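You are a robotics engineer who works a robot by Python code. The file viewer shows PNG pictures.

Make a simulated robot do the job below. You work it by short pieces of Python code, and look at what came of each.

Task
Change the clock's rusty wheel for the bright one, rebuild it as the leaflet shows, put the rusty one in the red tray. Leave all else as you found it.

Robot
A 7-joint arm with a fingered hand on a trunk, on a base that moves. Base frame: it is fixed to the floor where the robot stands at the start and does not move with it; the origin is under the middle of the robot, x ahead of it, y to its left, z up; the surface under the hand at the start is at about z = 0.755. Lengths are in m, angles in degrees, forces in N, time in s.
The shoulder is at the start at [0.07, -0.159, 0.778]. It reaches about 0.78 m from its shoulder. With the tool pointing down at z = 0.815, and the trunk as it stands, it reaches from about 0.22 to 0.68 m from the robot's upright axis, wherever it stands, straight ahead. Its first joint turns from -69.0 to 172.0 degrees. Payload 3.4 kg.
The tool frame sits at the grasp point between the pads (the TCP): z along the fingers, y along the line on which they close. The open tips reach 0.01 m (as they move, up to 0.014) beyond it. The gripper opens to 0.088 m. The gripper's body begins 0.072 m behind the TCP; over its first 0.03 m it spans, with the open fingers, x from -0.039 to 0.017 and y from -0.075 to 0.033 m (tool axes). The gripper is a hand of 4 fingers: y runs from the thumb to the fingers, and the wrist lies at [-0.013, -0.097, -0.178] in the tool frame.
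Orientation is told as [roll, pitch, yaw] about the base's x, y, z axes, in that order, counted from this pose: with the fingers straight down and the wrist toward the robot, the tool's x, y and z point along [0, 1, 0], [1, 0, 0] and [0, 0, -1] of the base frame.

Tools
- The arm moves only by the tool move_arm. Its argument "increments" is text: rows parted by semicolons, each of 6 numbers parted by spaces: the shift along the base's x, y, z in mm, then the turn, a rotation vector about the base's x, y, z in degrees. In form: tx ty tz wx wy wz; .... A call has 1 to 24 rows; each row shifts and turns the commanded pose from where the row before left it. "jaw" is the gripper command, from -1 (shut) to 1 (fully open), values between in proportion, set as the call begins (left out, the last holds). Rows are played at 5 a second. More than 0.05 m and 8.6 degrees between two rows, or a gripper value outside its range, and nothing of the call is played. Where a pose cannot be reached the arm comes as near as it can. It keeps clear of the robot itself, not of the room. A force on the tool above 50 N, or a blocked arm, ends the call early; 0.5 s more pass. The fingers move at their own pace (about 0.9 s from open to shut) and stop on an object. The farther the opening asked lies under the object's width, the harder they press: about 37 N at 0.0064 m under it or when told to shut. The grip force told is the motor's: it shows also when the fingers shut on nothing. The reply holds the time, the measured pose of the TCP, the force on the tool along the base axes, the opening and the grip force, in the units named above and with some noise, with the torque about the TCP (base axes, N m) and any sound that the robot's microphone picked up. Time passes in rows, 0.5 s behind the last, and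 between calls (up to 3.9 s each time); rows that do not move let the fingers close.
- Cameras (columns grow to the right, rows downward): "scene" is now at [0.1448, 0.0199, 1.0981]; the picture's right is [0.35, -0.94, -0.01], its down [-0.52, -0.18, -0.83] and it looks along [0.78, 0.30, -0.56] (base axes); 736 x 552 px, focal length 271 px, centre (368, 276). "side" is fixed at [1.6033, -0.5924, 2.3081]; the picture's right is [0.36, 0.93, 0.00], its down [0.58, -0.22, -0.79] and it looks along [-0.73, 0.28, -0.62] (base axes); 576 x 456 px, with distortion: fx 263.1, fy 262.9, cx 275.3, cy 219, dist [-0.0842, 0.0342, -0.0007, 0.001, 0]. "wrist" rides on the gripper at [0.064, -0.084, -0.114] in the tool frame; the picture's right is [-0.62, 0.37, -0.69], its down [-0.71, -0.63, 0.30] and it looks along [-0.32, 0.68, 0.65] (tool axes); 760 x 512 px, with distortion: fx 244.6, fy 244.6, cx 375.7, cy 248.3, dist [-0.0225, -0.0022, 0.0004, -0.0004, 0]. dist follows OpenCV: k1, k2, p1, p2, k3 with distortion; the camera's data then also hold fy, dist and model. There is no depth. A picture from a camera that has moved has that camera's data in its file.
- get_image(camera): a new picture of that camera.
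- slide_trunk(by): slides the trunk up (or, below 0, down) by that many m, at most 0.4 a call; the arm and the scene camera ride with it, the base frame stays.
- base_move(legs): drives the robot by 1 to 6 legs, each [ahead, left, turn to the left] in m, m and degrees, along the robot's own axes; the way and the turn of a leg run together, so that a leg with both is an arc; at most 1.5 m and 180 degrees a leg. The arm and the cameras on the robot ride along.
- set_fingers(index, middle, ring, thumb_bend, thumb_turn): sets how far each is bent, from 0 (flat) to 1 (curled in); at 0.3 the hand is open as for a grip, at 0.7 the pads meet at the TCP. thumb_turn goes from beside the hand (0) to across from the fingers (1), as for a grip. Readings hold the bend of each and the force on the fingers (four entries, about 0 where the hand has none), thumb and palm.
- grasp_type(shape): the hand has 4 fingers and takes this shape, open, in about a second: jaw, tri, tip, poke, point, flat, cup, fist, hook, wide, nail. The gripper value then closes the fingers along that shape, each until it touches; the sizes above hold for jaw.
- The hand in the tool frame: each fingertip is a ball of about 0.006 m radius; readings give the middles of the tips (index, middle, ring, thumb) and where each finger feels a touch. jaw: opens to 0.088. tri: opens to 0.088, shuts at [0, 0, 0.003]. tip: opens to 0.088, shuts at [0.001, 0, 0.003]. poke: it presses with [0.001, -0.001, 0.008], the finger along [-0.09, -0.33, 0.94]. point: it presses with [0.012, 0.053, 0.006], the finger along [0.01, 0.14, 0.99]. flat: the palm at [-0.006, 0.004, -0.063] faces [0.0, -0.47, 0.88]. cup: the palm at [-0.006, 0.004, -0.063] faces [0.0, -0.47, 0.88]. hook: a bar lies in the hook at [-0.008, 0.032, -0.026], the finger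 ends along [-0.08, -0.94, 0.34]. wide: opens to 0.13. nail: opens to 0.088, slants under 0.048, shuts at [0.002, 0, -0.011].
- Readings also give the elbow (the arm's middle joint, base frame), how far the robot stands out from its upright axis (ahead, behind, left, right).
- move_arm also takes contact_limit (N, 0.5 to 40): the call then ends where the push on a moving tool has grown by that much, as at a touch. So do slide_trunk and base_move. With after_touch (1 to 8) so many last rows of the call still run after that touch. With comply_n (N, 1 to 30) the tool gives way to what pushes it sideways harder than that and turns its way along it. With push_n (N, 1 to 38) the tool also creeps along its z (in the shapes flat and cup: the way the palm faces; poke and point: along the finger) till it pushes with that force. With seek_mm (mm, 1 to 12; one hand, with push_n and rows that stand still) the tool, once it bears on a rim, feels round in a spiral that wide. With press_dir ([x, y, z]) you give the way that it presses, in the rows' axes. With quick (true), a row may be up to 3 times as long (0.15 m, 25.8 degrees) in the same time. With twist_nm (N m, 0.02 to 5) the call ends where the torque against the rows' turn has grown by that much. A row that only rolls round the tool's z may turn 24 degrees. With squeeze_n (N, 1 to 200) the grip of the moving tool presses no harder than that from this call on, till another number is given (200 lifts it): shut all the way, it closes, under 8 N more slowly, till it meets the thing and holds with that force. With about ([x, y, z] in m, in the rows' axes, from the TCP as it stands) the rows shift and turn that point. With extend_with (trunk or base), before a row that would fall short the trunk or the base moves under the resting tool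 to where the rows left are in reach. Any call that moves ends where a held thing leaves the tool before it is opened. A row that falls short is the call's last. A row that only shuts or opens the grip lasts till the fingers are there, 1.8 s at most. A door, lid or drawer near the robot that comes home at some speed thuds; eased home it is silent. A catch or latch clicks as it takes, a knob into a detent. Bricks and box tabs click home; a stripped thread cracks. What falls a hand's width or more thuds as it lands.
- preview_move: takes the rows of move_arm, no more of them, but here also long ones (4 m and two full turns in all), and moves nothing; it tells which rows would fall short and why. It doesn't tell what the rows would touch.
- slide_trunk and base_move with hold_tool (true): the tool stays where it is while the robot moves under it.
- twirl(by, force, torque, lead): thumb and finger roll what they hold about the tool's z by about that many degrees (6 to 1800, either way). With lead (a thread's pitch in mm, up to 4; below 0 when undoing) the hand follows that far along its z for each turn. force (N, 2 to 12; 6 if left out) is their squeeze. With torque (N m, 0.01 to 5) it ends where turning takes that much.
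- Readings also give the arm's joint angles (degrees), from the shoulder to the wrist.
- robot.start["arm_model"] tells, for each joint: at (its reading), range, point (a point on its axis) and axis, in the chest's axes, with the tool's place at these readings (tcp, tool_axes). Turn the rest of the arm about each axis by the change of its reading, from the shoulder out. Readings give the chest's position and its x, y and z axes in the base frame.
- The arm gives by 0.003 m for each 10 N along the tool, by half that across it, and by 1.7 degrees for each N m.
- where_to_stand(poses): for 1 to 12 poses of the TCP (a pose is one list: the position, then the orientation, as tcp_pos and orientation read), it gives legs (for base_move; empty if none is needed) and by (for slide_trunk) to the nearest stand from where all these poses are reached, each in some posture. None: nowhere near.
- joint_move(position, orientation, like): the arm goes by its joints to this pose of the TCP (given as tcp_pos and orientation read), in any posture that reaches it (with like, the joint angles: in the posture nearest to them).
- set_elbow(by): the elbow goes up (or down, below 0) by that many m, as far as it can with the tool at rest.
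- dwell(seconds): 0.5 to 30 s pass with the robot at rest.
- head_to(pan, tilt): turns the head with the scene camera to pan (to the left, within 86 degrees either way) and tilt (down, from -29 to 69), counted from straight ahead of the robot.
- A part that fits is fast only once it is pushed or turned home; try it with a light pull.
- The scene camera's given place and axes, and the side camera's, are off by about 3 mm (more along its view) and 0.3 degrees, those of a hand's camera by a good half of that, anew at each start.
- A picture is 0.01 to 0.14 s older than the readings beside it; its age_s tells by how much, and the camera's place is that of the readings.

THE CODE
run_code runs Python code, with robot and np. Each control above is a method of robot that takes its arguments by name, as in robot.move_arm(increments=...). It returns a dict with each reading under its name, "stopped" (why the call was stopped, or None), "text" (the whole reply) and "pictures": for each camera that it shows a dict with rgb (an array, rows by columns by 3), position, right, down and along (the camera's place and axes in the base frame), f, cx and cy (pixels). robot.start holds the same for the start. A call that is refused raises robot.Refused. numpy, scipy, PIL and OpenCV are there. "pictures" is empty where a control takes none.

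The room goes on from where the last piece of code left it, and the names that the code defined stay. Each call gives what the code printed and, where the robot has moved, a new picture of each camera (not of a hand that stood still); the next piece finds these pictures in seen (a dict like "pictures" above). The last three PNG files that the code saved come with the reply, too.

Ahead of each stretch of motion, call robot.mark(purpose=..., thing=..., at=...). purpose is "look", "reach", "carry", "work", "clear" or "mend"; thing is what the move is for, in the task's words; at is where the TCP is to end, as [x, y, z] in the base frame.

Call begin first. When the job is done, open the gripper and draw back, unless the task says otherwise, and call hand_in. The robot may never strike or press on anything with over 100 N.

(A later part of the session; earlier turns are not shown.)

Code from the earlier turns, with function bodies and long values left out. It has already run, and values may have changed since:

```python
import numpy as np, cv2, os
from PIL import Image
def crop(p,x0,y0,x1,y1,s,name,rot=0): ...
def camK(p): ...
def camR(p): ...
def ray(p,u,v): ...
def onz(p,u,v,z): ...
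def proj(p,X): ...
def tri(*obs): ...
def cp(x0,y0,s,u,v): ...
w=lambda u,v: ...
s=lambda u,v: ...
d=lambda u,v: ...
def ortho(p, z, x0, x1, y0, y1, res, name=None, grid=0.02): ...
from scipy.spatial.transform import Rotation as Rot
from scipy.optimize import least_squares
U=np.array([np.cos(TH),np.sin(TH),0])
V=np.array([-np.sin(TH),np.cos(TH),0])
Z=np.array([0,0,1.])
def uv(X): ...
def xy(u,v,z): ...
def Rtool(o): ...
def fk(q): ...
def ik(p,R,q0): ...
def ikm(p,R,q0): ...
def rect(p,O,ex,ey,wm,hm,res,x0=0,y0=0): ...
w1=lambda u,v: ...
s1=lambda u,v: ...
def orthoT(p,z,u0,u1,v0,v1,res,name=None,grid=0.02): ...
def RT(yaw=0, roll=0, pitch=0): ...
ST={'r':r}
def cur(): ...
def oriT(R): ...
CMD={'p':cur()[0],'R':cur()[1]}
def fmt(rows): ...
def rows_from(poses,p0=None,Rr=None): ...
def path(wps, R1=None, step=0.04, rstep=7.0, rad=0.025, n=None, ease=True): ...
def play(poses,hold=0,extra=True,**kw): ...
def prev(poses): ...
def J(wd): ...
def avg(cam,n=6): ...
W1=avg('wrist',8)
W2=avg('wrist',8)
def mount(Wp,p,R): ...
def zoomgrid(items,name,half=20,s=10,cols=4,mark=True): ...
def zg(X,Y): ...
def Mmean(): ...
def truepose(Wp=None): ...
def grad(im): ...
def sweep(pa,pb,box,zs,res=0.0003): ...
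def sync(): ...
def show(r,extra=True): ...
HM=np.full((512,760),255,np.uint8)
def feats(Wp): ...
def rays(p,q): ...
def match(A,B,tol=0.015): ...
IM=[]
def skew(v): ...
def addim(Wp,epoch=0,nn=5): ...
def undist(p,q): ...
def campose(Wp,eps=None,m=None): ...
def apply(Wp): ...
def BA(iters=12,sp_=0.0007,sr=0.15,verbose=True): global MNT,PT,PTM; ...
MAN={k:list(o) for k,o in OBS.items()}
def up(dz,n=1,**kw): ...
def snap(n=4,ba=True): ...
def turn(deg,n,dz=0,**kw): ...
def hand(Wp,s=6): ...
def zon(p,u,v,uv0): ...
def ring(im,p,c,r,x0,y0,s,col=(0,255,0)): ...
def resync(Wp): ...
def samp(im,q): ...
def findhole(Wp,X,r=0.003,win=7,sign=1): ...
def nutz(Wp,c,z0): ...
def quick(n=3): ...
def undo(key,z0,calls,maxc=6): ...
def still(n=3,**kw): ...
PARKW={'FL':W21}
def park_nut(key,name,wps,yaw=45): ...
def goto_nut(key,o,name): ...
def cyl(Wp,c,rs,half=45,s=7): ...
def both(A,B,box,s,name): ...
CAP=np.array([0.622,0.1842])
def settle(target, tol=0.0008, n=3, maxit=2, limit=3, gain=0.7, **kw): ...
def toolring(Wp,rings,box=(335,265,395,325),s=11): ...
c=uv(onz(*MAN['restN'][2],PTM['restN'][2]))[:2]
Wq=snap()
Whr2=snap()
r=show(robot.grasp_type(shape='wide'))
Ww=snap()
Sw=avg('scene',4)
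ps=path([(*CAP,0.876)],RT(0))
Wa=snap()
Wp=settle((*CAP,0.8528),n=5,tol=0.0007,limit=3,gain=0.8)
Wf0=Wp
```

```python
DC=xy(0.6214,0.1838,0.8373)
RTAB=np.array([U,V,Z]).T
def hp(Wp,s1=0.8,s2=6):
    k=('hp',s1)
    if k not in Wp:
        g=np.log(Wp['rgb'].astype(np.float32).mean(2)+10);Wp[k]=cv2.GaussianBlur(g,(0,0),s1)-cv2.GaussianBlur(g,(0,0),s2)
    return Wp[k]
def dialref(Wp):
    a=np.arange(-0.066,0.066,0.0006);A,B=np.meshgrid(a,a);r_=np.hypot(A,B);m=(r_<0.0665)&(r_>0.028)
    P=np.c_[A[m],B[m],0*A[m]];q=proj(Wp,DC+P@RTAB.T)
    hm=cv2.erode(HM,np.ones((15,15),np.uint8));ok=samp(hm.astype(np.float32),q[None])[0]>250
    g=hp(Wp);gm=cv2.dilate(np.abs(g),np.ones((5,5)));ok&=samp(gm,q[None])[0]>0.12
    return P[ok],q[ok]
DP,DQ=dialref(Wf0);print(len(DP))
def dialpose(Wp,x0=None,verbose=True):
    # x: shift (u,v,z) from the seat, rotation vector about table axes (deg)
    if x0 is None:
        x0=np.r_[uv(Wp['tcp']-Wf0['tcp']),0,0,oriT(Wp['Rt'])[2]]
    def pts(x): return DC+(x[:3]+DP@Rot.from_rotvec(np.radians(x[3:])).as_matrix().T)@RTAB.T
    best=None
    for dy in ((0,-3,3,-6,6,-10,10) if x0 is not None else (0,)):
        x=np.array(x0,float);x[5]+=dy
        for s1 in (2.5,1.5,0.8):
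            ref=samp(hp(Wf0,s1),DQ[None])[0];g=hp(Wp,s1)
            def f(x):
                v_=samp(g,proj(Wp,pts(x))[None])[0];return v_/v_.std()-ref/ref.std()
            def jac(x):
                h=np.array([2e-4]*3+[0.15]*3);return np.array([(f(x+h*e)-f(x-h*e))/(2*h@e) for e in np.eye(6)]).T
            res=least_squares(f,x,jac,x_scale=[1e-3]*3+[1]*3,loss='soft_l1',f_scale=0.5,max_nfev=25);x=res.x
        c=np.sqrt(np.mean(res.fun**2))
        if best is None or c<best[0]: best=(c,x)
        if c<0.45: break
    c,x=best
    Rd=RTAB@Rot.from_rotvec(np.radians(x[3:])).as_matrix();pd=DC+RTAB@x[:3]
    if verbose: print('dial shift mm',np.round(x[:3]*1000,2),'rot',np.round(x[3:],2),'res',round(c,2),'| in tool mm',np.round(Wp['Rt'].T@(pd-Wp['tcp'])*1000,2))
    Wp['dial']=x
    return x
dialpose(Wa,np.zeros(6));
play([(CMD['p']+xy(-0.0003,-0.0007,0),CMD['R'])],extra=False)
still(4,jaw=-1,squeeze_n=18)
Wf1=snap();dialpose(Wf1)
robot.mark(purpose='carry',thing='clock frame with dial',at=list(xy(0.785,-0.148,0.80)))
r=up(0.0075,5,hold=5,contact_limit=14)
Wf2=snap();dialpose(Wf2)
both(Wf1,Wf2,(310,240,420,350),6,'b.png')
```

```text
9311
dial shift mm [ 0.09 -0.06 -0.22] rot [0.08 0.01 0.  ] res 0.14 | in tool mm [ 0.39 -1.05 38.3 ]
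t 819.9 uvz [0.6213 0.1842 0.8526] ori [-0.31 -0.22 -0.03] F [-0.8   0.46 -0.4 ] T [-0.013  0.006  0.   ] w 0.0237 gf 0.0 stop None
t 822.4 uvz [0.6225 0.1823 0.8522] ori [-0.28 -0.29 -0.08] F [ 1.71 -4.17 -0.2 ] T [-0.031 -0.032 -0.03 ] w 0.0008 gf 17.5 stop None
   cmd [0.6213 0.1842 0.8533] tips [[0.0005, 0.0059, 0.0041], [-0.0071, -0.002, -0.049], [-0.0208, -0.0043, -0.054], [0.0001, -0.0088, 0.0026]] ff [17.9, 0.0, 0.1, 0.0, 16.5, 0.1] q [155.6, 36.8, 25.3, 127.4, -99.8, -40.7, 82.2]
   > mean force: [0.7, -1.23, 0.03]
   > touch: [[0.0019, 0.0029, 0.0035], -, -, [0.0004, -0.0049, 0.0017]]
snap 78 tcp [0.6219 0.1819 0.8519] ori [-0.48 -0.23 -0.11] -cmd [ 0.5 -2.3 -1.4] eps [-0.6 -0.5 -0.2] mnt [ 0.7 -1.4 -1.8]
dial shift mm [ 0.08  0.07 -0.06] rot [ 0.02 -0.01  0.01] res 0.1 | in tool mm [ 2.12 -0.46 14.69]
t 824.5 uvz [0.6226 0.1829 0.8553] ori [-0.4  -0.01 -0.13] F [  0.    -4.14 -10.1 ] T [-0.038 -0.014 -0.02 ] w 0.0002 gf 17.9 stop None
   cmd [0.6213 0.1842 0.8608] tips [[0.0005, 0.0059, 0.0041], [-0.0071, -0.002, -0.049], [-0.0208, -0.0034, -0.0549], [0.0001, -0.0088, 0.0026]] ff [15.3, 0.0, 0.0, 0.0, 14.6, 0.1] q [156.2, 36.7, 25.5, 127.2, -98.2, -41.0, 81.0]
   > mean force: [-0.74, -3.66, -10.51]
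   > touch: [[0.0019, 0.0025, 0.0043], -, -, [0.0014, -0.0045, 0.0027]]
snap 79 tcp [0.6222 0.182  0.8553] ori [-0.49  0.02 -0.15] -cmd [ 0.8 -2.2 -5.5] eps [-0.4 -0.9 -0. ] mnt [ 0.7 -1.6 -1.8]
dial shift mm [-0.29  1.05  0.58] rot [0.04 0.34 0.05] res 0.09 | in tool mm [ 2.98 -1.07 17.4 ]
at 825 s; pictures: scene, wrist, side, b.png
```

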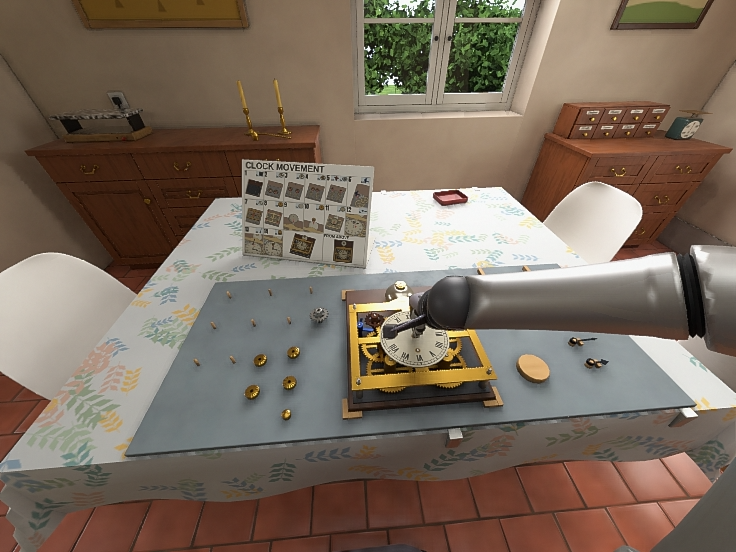

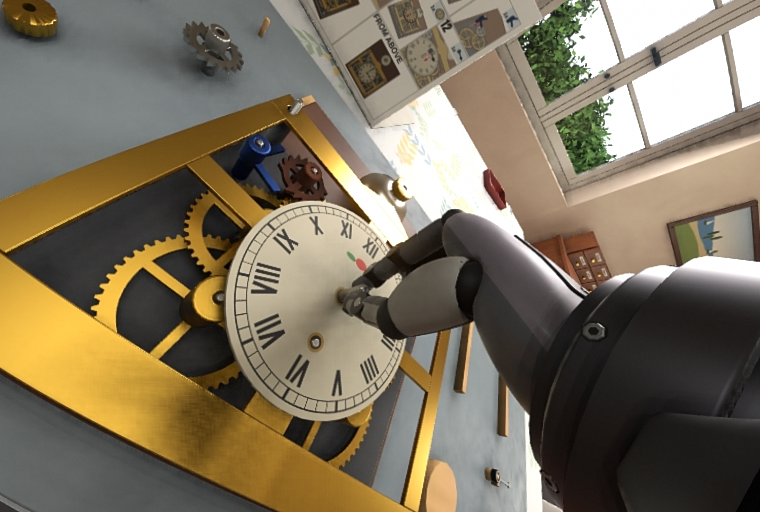

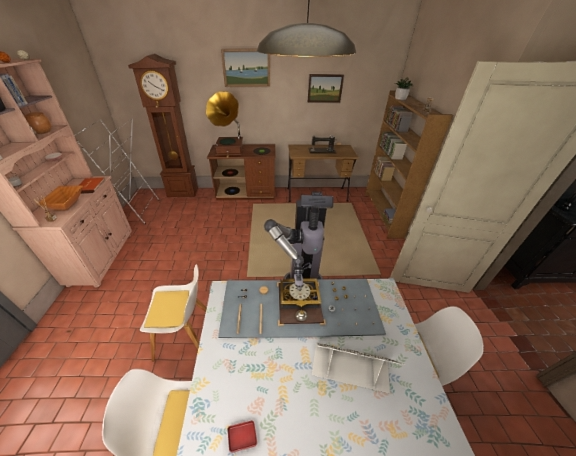

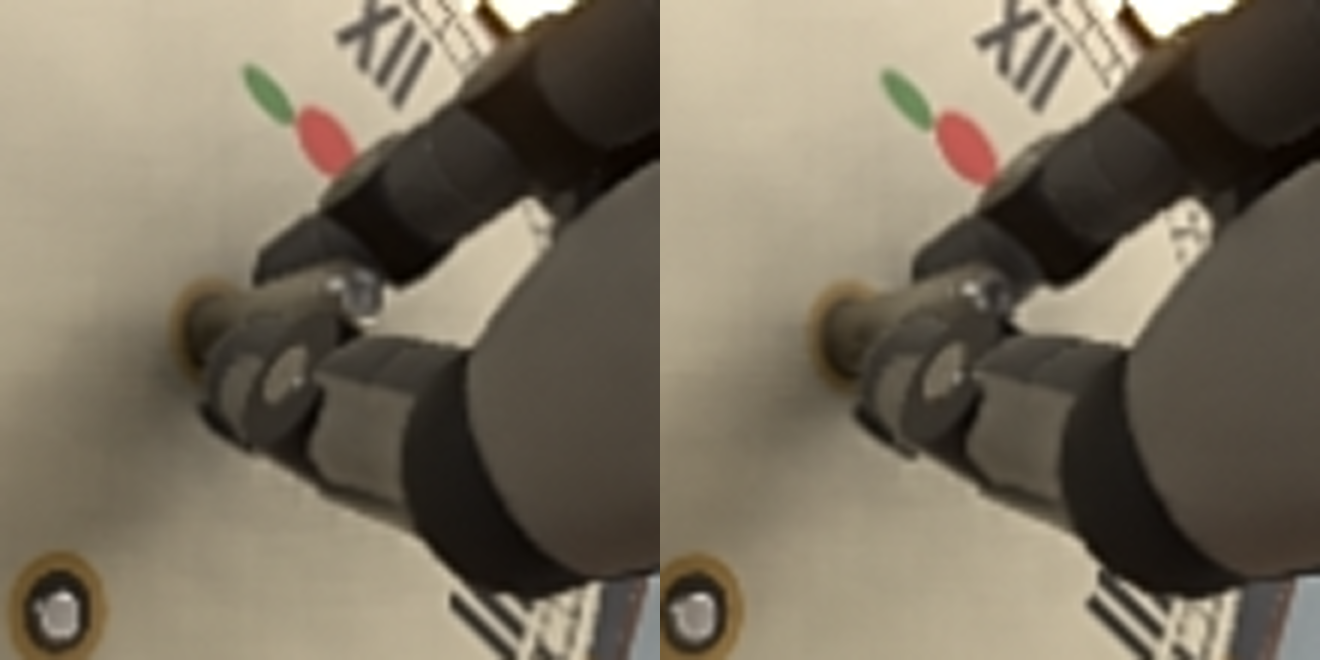

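```python
robot.mark(purpose='mend',thing='clock frame with dial',at=list(xy(*CAP,0.855)))
r=up(-0.006,4,hold=2)
Wf3=snap();dialpose(Wf3,np.zeros(6))
still(2,jaw=J(0.026))
Wf4=snap();dialpose(Wf4,np.zeros(6))
# thumb and finger joints in the wide shape, from the picture taken earlier
def intool(Wp,u,v,x):
    o,r_=ray(Wp,u,v);o=Wp['Rt'].T@(o-Wp['tcp']);r_=Wp['Rt'].T@r_;return o+r_*(x-o[0])/r_[0]
crop(Ww,280,190,480,440,5,'a.png')
```

```text
t 825.8 uvz [0.6217 0.1826 0.8532] ori [-0.41 -0.3  -0.16] F [ 0.26 -5.75 -2.3 ] T [-0.034 -0.023  0.01 ] w 0.0002 gf 17.8 stop None
   cmd [0.6213 0.1842 0.8548] tips [[0.0005, 0.0059, 0.0041], [-0.0071, -0.002, -0.049], [-0.0208, -0.0034, -0.0549], [0.0001, -0.0088, 0.0026]] ff [16.7, 0.0, 0.0, 0.0, 16.6, 0.0] q [155.8, 36.5, 25.4, 127.3, -99.3, -40.7, 82.0]
   > mean force: [-1.96, -5.25, -2.2]
   > touch: [[0.0014, 0.0024, 0.0034], -, -, [0.0011, -0.0049, 0.0015]]
snap 80 tcp [0.6221 0.1823 0.8538] ori [-0.53 -0.25 -0.14] -cmd [ 0.7 -1.9 -1. ] eps [ 0.3 -0.3  0.6] mnt [ 0.7 -1.6 -1.8]
dial shift mm [-0.37  1.07  0.18] rot [-0.01 -0.03  0.05] res 0.09 | in tool mm [ 2.77 -1.1  16.31]
t 828.2 uvz [0.6214 0.1807 0.8534] ori [-0.31 -0.27 -0.19] F [-0.16  0.15  0.1 ] T [-0.003  0.009 -0.04 ] w 0.027 gf 0.0 stop None
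   cmd [0.6213 0.1842 0.8548] tips [[-0.0001, 0.0189, 0.0039], [-0.0063, -0.003, -0.0408], [-0.0213, -0.0058, -0.0478], [-0.0001, -0.0201, 0.0018]] ff [0.0, 0.0, 0.0, 0.0, 0.1, 0.0] q [155.9, 36.8, 25.2, 127.3, -99.2, -40.5, 81.6]
   > mean force: [-0.12, -0.85, -0.55]
snap 81 tcp [0.6219 0.182  0.8536] ori [-0.42 -0.21 -0.06] -cmd [ 0.6 -2.2 -1.2] eps [0.5 1.2 0.2] mnt [ 0.8 -1.7 -1.9]
dial shift mm [-0.48  1.11  0.2 ] rot [-0.   -0.03  0.04] res 0.11 | in tool mm [ 3.06 -1.07 16.09]
at 828 s; pictures: scene, wrist, side, a.png
```

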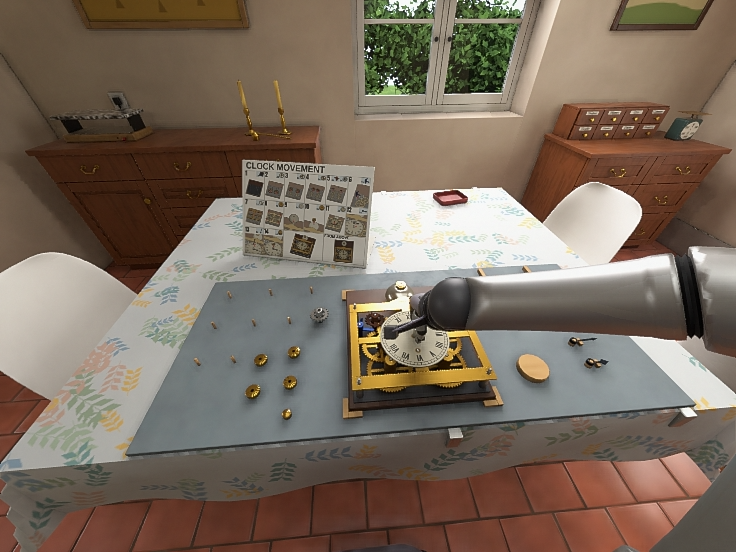

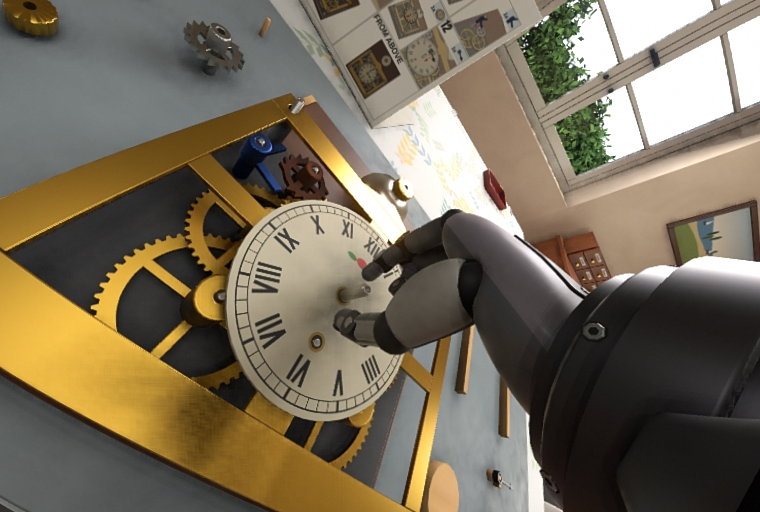

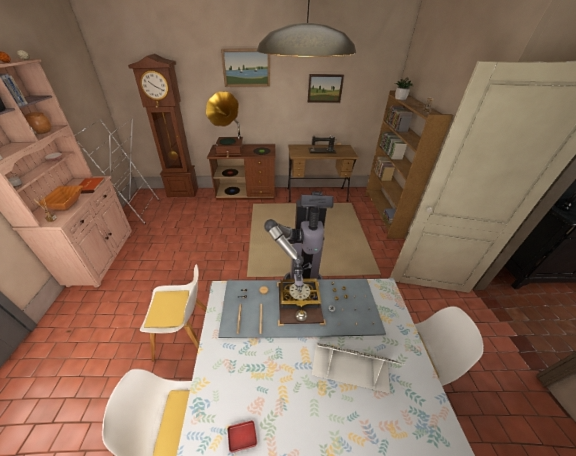

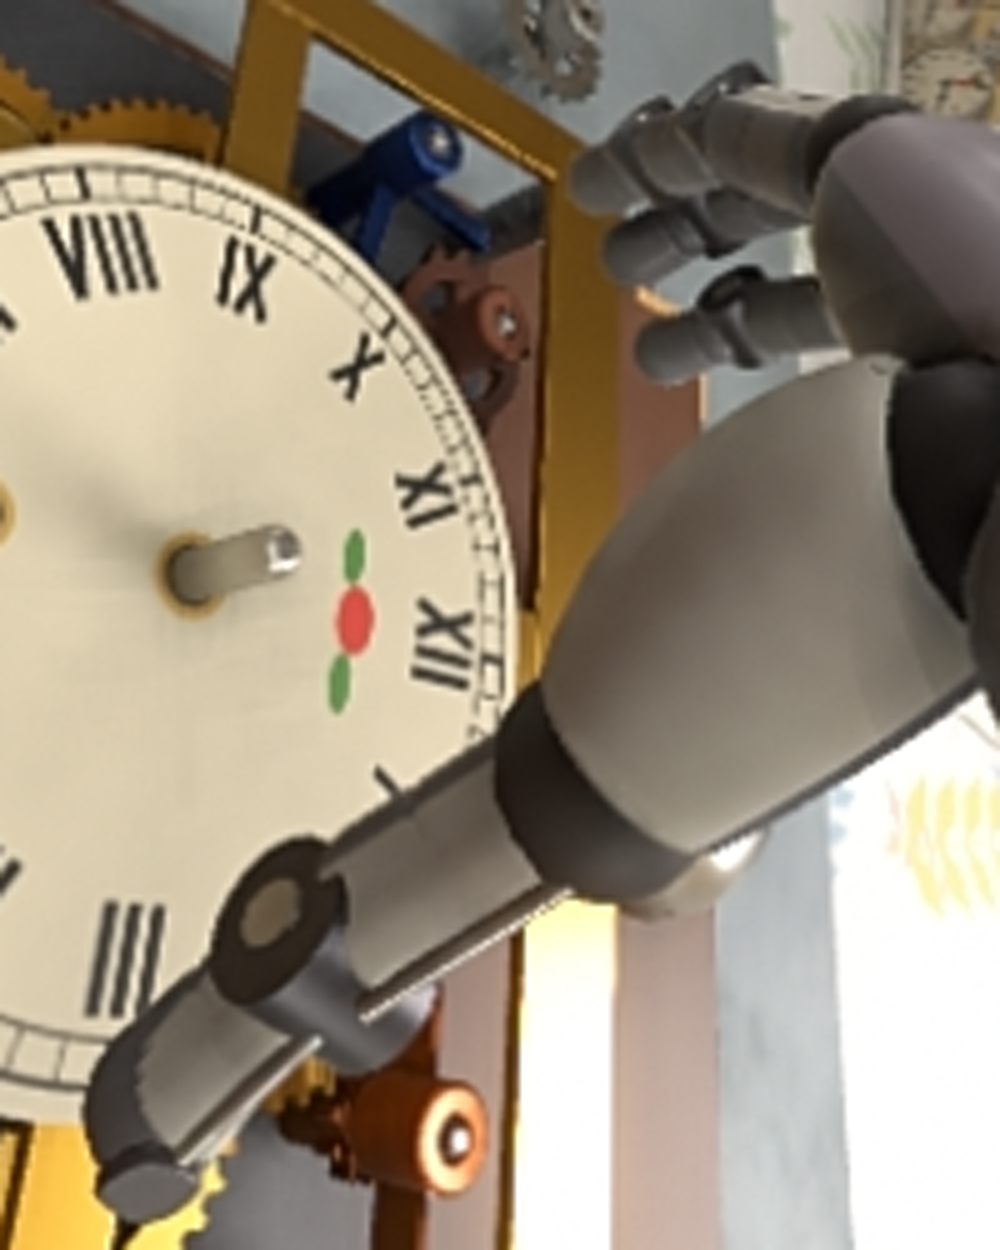

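```python
def tcrop(Wp,tips,box=(280,190,480,440),s=3.5):
    x0,y0,x1,y1=box
    im=cv2.resize(Wp['rgb'][y0:y1,x0:x1],None,fx=s,fy=s,interpolation=cv2.INTER_CUBIC);im=(255*(im/255.)**0.7).astype(np.uint8)
    for t in tips:
        X=Wp['tcp']+np.array([t,np.array(t)+[0,0,-0.025]])@Wp['Rt'].T;q=(proj(Wp,X)-[x0,y0]+.5)*s
        cv2.line(im,tuple(np.int32(q[0])),tuple(np.int32(q[1])),(0,255,0),1);cv2.circle(im,tuple(np.int32(q[0])),3,(255,0,0),-1)
    return im
def sideview(Wp,x,y0=-0.095,y1=0.095,z0=-0.075,z1=0.02,res=0.00015):
    ys=np.arange(y0,y1,res);zs=np.arange(z0,z1,res);A,B=np.meshgrid(ys,zs)
    X=Wp['tcp']+np.stack([np.full(A.shape,x),A,B],-1)@Wp['Rt'].T
    im=samp(Wp['rgb'],proj(Wp,X.reshape(-1,3)).reshape(A.shape+(2,)));im=(255*(im/255.)**0.7).astype(np.uint8)
    ov=im.copy()
    for y in np.arange(-0.09,0.091,0.01): cv2.line(ov,(int((y-y0)/res),0),(int((y-y0)/res),im.shape[0]),(0,255,255),1);cv2.putText(ov,'%d'%round(y*1000),(int((y-y0)/res)+2,12),0,.45,(255,255,0),1)
    for z in np.arange(-0.07,0.021,0.01): cv2.line(ov,(0,int((z-z0)/res)),(im.shape[1],int((z-z0)/res)),(0,255,255),1);cv2.putText(ov,'%d'%round(z*1000),(2,int((z-z0)/res)-2),0,.45,(255,255,0),1)
    return cv2.addWeighted(im,.6,ov,.4,0)
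Image.fromarray(np.vstack([sideview(W1,0.004),sideview(Ww,0.004)])).save('a.png')
Image.fromarray(np.vstack([sideview(W2,0.004),sideview(Wf4,0.004)])).save('b.png')
```

```text
at 828 s; pictures: a.png, b.png
```

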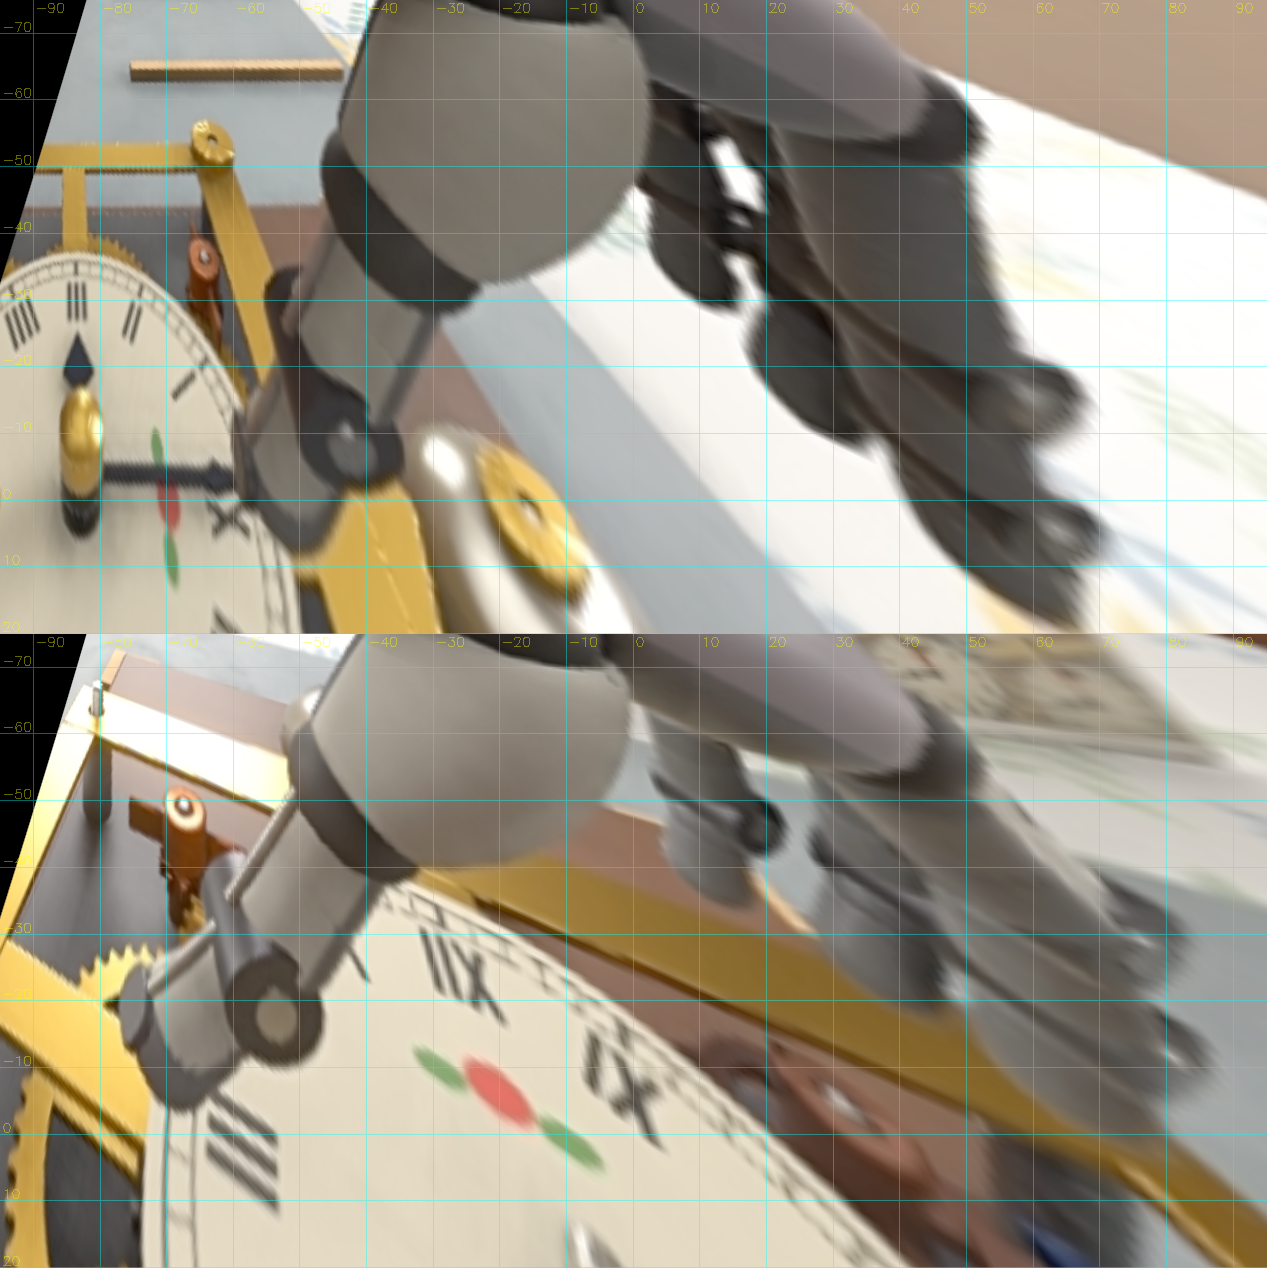

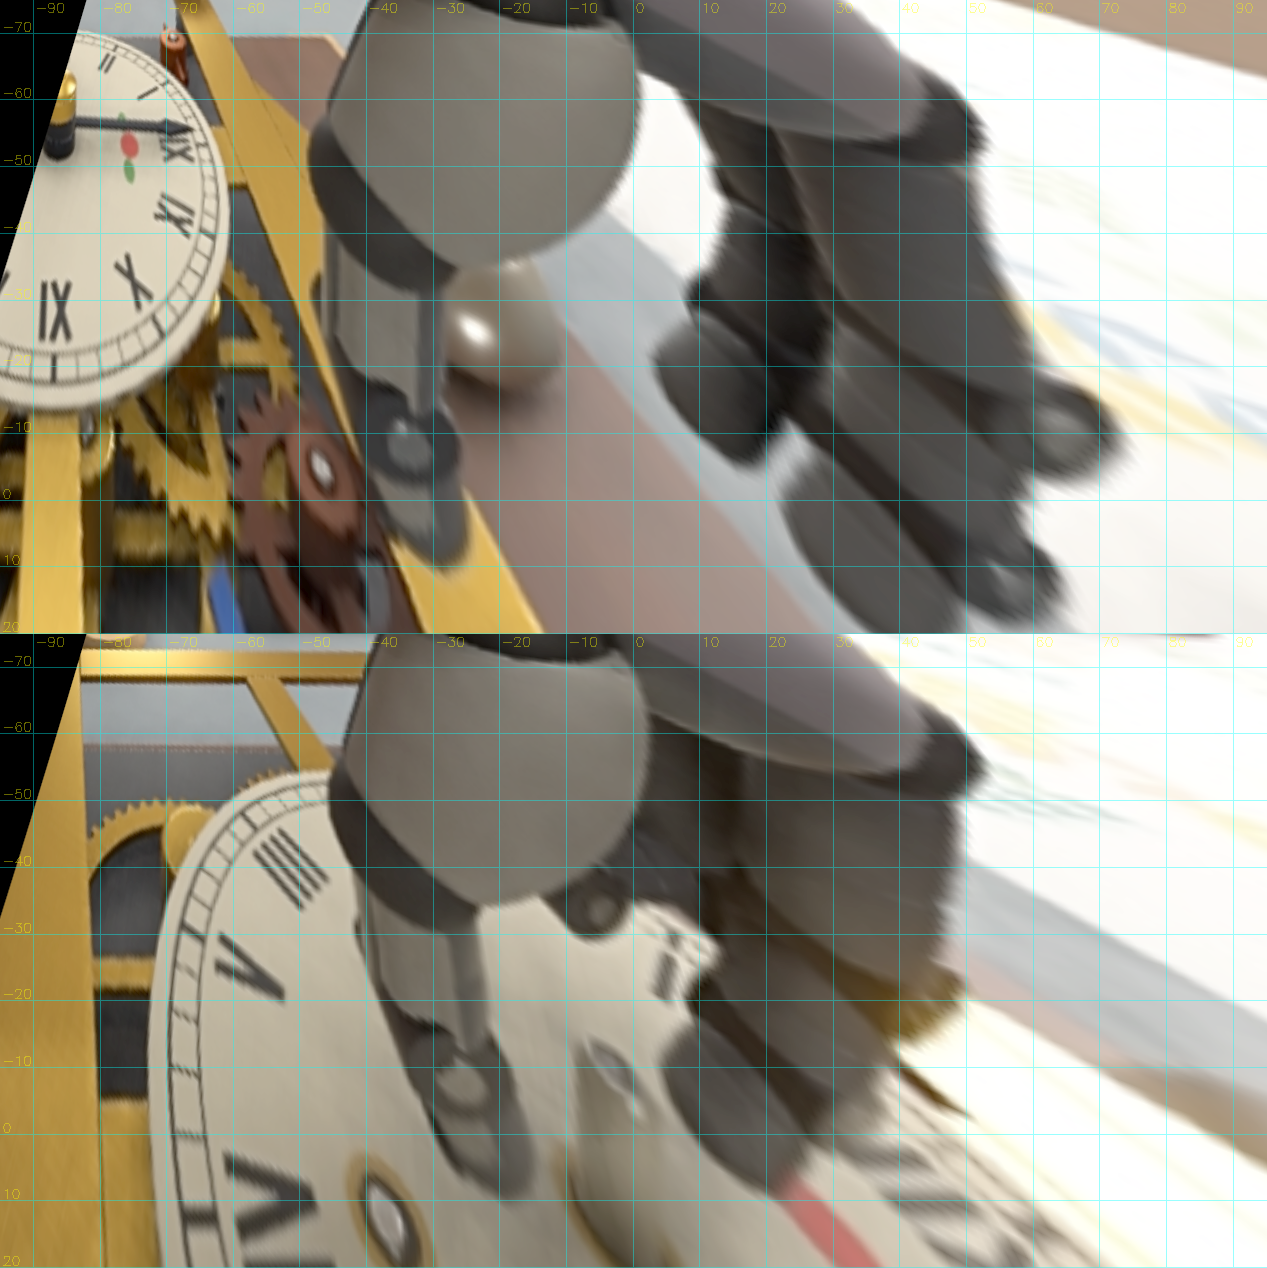

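```python
from PIL import Image
import inspect
for c in ['scene','wrist','side']:
    p=robot.get_image(camera=c)
    pic=p['pictures'][c] if 'pictures' in p else p
    im=Image.fromarray(pic['rgb'])
    im=im.resize((im.width*2,im.height*2),Image.LANCZOS)
    im.save(f'/tmp/now_{c}.png')
print(p['text'] if 'text' in p else p.keys())
import os
print(sorted(os.listdir('/tmp'))[:200])
```

```text
taken
['now_scene.png', 'now_side.png', 'now_wrist.png', 'x.png']
at 828 s; pictures: now_scene.png, now_wrist.png, now_side.png
```

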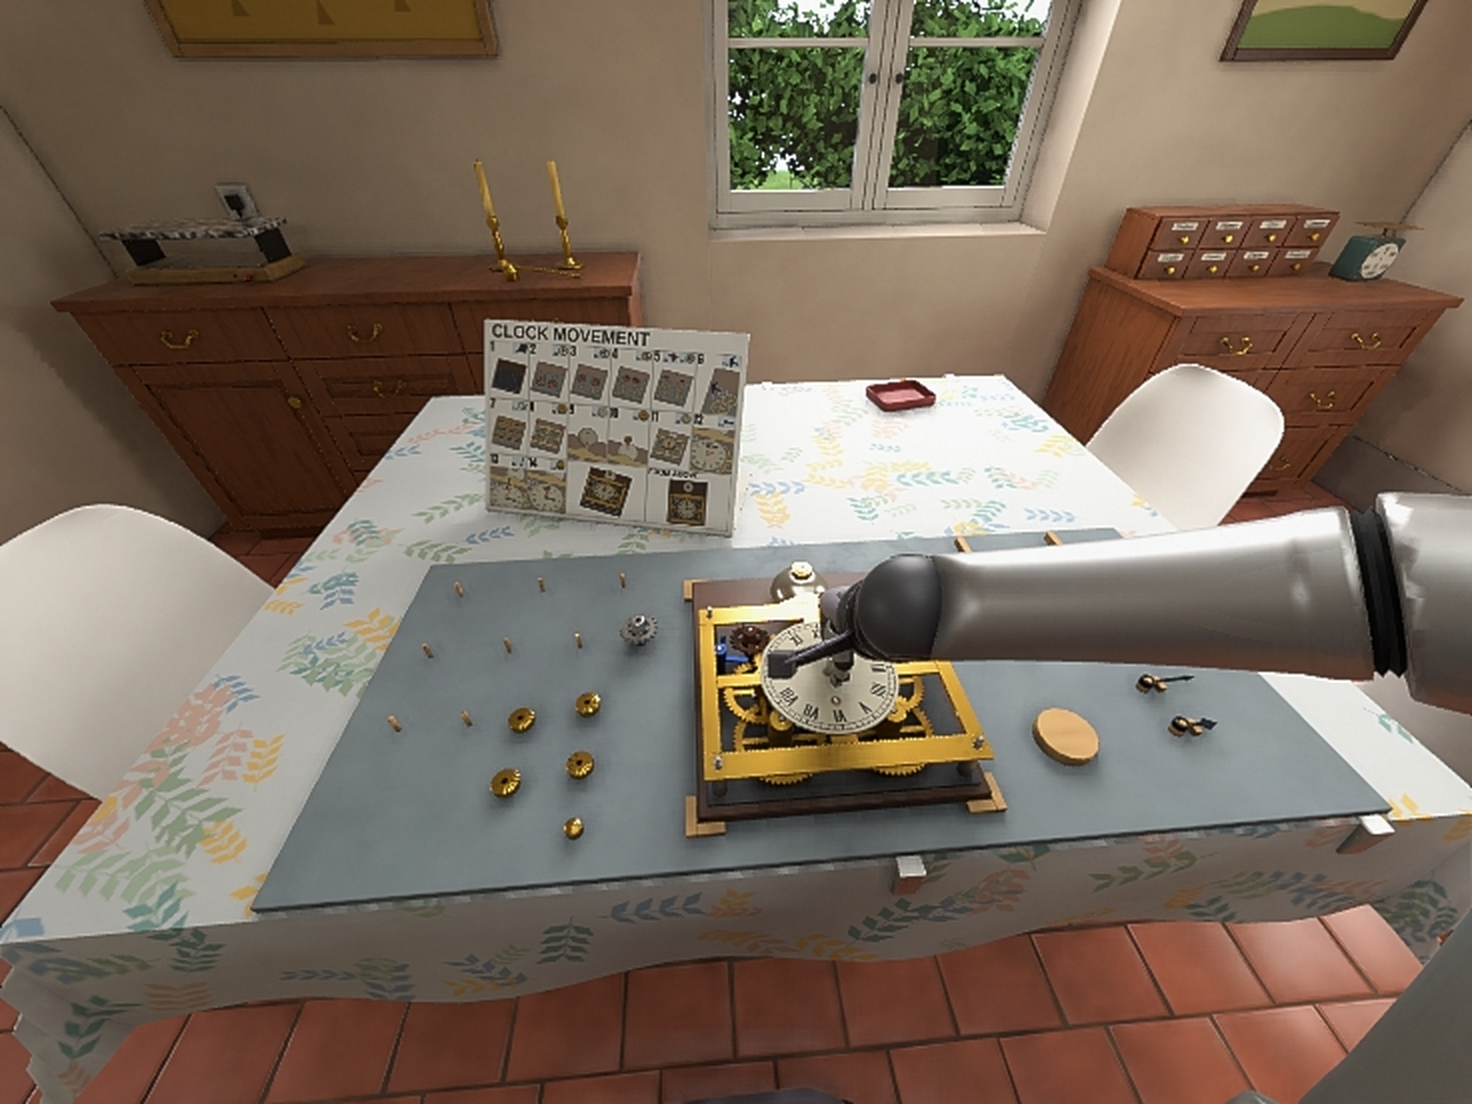

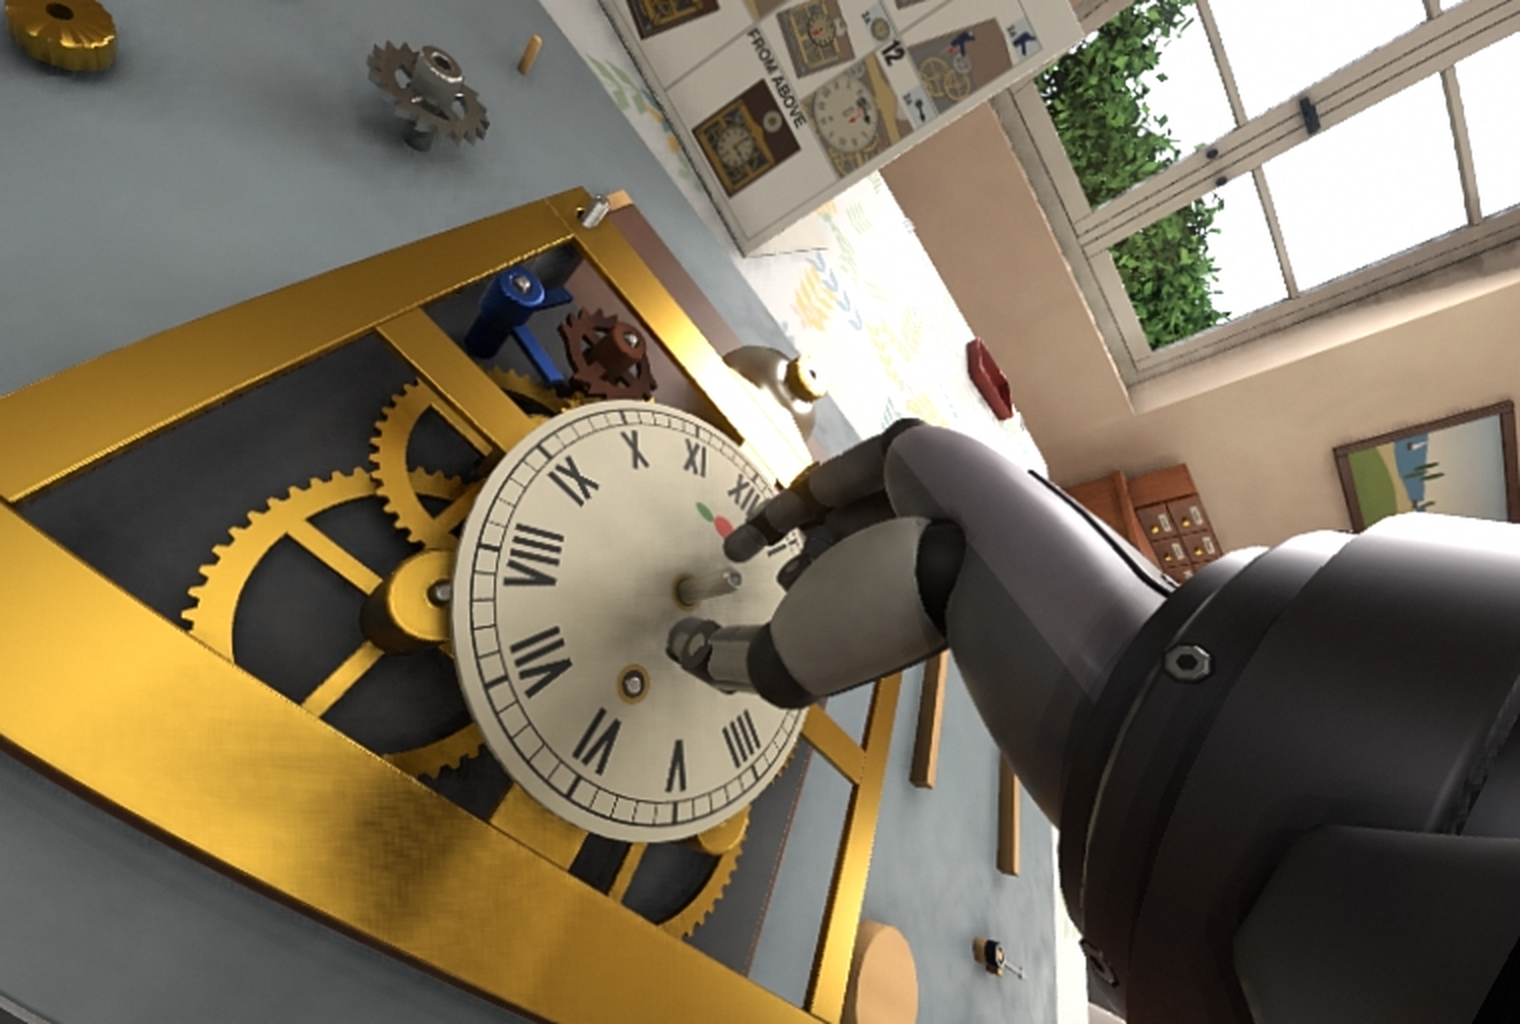

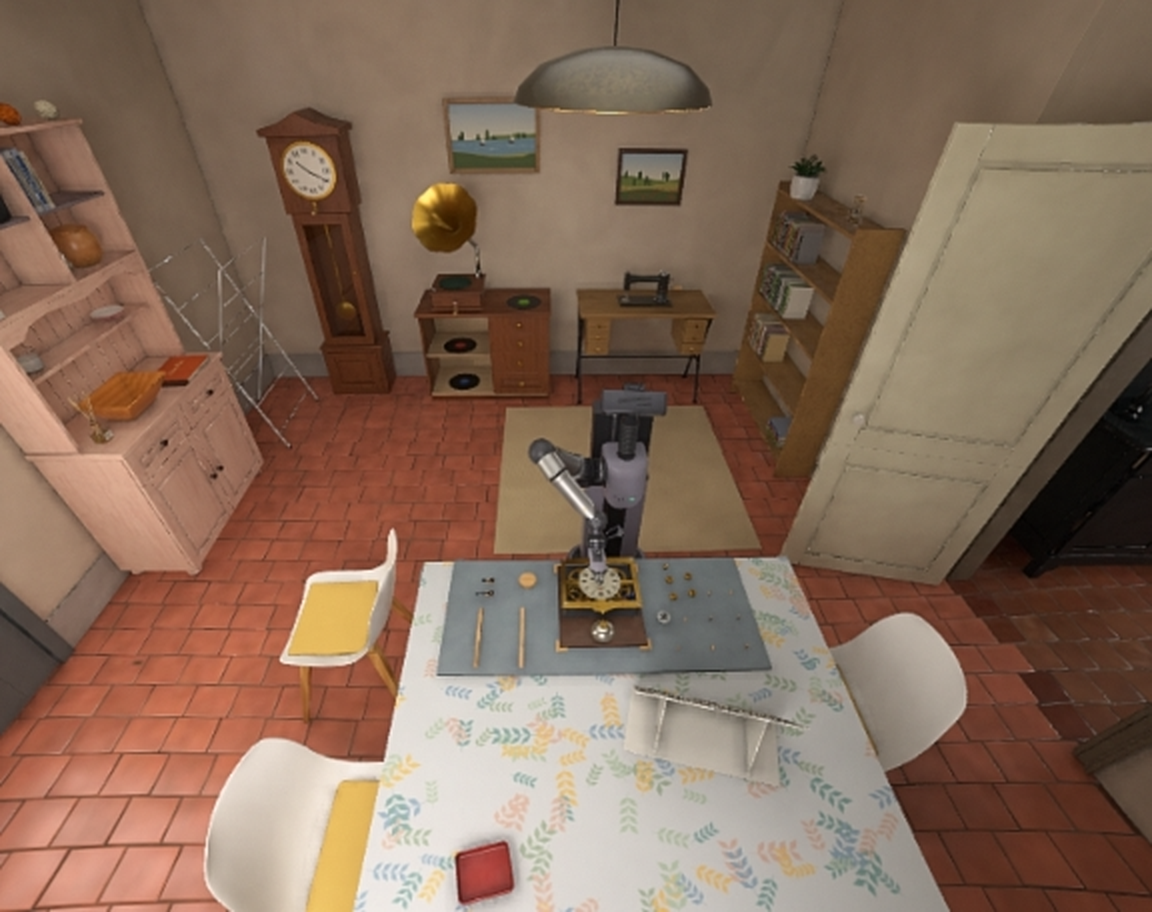

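```python
import dis
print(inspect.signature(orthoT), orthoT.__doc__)
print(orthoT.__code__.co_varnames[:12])
for k in ['S_hi','Sw','Ww','Wf0','Wup','Wnuts','Wtop','Wside','Wx','Wr','Wq','Wh','Wcap','Wa','Wb','Wmin','Wmin2','Whr','Whr2']+[f'W{i}' for i in range(0,23)]:
    p=globals().get(k)
    if isinstance(p,dict) and 'position' in p:
        print(k, np.round(uv(np.array(p['position'])),3), np.round([np.dot(p['along'],U),np.dot(p['along'],V),p['along'][2]],2), [x for x in p.keys() if x not in ('rgb','position','right','down','along','f','cx','cy')])
print(len(IM))
```

```text
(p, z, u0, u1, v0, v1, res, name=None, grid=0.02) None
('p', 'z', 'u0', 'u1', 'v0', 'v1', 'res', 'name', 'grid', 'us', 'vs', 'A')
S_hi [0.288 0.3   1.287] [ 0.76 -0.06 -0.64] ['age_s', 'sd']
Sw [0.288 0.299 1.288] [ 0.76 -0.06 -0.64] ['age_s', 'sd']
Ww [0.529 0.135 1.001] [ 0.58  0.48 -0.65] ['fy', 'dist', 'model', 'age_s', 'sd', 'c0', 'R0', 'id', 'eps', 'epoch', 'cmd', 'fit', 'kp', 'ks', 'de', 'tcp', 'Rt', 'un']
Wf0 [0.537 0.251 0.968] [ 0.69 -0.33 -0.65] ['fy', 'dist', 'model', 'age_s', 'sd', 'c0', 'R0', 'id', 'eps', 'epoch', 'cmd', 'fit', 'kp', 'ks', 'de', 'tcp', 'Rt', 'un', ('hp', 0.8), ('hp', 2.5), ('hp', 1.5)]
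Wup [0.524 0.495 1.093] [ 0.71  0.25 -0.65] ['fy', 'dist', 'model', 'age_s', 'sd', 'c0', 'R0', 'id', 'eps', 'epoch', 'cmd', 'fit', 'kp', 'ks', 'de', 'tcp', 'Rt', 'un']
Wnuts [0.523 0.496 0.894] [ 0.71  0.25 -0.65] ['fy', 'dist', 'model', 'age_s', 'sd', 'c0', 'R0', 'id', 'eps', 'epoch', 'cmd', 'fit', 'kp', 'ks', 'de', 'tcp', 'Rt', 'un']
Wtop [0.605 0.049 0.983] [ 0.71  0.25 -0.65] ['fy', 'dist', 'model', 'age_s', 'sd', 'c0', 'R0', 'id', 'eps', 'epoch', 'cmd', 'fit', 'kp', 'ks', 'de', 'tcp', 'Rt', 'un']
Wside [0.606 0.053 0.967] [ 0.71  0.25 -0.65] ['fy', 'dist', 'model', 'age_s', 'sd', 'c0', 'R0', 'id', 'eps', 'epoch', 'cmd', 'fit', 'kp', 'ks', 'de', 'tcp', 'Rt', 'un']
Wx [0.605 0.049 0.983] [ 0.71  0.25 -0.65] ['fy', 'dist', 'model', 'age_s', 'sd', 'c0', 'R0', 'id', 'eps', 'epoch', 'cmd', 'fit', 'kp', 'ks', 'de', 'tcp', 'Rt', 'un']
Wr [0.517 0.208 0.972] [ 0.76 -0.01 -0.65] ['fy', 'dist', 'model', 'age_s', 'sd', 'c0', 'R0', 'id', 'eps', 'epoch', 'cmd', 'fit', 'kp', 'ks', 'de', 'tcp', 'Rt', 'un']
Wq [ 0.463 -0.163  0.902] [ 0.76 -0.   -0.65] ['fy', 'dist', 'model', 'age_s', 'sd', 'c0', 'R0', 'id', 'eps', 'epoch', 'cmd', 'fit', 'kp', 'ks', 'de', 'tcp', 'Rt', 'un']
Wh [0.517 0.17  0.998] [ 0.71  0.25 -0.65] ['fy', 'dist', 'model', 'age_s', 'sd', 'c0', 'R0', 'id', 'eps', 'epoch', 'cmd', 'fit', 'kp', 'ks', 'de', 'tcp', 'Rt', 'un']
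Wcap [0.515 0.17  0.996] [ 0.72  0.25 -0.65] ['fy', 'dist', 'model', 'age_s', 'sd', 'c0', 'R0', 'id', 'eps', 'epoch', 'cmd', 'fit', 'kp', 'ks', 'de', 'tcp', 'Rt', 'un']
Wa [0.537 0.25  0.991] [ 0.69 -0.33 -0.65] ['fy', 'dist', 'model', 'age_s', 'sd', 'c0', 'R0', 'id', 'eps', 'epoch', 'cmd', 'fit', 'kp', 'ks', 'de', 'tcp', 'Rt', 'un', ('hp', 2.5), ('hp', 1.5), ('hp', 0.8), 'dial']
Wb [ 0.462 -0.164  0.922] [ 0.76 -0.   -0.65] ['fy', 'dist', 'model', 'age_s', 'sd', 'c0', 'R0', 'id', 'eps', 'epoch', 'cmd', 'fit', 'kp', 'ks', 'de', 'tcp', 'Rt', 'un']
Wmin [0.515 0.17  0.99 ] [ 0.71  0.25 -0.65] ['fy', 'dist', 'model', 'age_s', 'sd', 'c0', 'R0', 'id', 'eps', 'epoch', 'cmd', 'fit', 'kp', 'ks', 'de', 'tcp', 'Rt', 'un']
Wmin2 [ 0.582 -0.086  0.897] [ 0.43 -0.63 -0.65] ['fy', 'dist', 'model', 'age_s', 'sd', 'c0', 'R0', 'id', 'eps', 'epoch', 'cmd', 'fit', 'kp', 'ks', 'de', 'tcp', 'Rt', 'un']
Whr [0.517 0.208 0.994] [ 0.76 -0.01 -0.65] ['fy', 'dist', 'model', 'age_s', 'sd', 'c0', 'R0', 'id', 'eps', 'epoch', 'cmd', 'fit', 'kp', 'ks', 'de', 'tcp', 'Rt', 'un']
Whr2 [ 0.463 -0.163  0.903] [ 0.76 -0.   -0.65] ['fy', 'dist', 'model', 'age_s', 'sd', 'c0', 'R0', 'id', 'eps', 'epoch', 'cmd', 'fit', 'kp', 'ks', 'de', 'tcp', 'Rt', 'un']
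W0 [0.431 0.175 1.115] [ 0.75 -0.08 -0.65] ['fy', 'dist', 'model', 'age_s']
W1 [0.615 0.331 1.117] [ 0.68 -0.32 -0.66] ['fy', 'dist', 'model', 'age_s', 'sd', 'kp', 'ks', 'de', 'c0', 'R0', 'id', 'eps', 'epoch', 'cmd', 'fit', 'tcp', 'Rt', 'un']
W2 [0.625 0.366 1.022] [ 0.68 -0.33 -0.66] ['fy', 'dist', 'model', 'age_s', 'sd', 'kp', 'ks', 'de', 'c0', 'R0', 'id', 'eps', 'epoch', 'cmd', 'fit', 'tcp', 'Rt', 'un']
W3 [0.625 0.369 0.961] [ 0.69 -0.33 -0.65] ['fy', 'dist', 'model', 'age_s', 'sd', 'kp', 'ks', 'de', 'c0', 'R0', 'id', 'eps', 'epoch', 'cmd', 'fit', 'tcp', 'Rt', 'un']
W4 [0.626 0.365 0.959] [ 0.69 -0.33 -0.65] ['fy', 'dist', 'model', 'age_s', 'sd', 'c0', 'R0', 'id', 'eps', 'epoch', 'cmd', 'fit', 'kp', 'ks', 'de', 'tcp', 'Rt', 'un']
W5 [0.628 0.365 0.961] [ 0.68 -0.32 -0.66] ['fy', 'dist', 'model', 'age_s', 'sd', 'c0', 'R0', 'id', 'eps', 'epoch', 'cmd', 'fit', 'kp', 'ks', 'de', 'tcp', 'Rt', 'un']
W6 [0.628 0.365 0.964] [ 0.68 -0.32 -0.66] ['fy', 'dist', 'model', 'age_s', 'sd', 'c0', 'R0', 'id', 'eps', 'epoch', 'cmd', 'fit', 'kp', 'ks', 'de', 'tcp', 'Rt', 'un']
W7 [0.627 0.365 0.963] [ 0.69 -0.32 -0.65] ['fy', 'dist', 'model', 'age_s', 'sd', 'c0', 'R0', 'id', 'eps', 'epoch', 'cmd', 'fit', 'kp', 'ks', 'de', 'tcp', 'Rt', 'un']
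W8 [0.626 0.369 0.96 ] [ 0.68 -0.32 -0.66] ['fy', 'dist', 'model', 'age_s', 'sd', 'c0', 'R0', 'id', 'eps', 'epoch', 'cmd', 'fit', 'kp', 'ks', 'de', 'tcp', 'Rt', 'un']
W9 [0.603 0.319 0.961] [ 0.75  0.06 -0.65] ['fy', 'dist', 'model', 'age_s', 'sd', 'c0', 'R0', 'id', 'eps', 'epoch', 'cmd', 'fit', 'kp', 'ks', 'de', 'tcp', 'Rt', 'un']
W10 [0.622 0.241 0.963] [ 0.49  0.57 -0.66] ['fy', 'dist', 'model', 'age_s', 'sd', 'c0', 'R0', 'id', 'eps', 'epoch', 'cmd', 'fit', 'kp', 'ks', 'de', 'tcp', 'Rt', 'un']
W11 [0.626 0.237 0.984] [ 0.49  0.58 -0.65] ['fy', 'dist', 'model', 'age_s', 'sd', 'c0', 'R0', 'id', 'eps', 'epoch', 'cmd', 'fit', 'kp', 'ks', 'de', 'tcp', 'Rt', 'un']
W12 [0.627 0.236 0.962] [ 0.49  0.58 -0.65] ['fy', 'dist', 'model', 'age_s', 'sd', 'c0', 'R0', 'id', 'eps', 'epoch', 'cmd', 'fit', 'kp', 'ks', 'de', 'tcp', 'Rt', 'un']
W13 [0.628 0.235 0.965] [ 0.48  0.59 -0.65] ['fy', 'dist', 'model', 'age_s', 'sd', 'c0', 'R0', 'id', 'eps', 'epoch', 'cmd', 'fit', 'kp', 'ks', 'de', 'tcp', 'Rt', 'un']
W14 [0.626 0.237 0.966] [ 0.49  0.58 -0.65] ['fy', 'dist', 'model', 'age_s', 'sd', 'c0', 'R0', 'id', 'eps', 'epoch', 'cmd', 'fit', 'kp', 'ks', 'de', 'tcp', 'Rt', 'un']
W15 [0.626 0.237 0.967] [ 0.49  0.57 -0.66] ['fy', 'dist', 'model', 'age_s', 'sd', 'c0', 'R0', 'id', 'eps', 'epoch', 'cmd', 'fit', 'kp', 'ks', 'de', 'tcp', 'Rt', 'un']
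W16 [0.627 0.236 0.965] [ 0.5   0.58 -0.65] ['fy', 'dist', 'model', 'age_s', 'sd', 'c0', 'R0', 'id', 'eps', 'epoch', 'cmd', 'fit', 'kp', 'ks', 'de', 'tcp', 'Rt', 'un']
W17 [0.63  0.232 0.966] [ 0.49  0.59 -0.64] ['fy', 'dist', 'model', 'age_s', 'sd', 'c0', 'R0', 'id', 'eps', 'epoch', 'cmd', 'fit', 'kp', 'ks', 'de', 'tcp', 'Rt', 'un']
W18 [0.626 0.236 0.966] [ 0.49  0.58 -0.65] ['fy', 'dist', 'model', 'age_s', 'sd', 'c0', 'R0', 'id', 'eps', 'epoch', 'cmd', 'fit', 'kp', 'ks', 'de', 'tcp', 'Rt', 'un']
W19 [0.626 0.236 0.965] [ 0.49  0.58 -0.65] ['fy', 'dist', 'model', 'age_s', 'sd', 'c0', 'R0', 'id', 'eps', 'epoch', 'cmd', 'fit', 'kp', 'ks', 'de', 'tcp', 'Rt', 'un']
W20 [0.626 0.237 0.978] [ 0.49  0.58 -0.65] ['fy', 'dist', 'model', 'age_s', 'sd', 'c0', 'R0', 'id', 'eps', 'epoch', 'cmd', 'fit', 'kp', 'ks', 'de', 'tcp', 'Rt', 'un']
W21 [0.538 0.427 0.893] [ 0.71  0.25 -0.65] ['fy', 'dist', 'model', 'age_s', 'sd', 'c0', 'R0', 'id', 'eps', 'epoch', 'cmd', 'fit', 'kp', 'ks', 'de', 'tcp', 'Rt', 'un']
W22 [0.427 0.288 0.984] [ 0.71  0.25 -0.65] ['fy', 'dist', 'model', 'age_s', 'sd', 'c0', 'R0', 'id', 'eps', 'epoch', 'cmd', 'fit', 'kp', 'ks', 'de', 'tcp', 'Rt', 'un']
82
at 828 s; pictures: none, as the robot has not moved
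```

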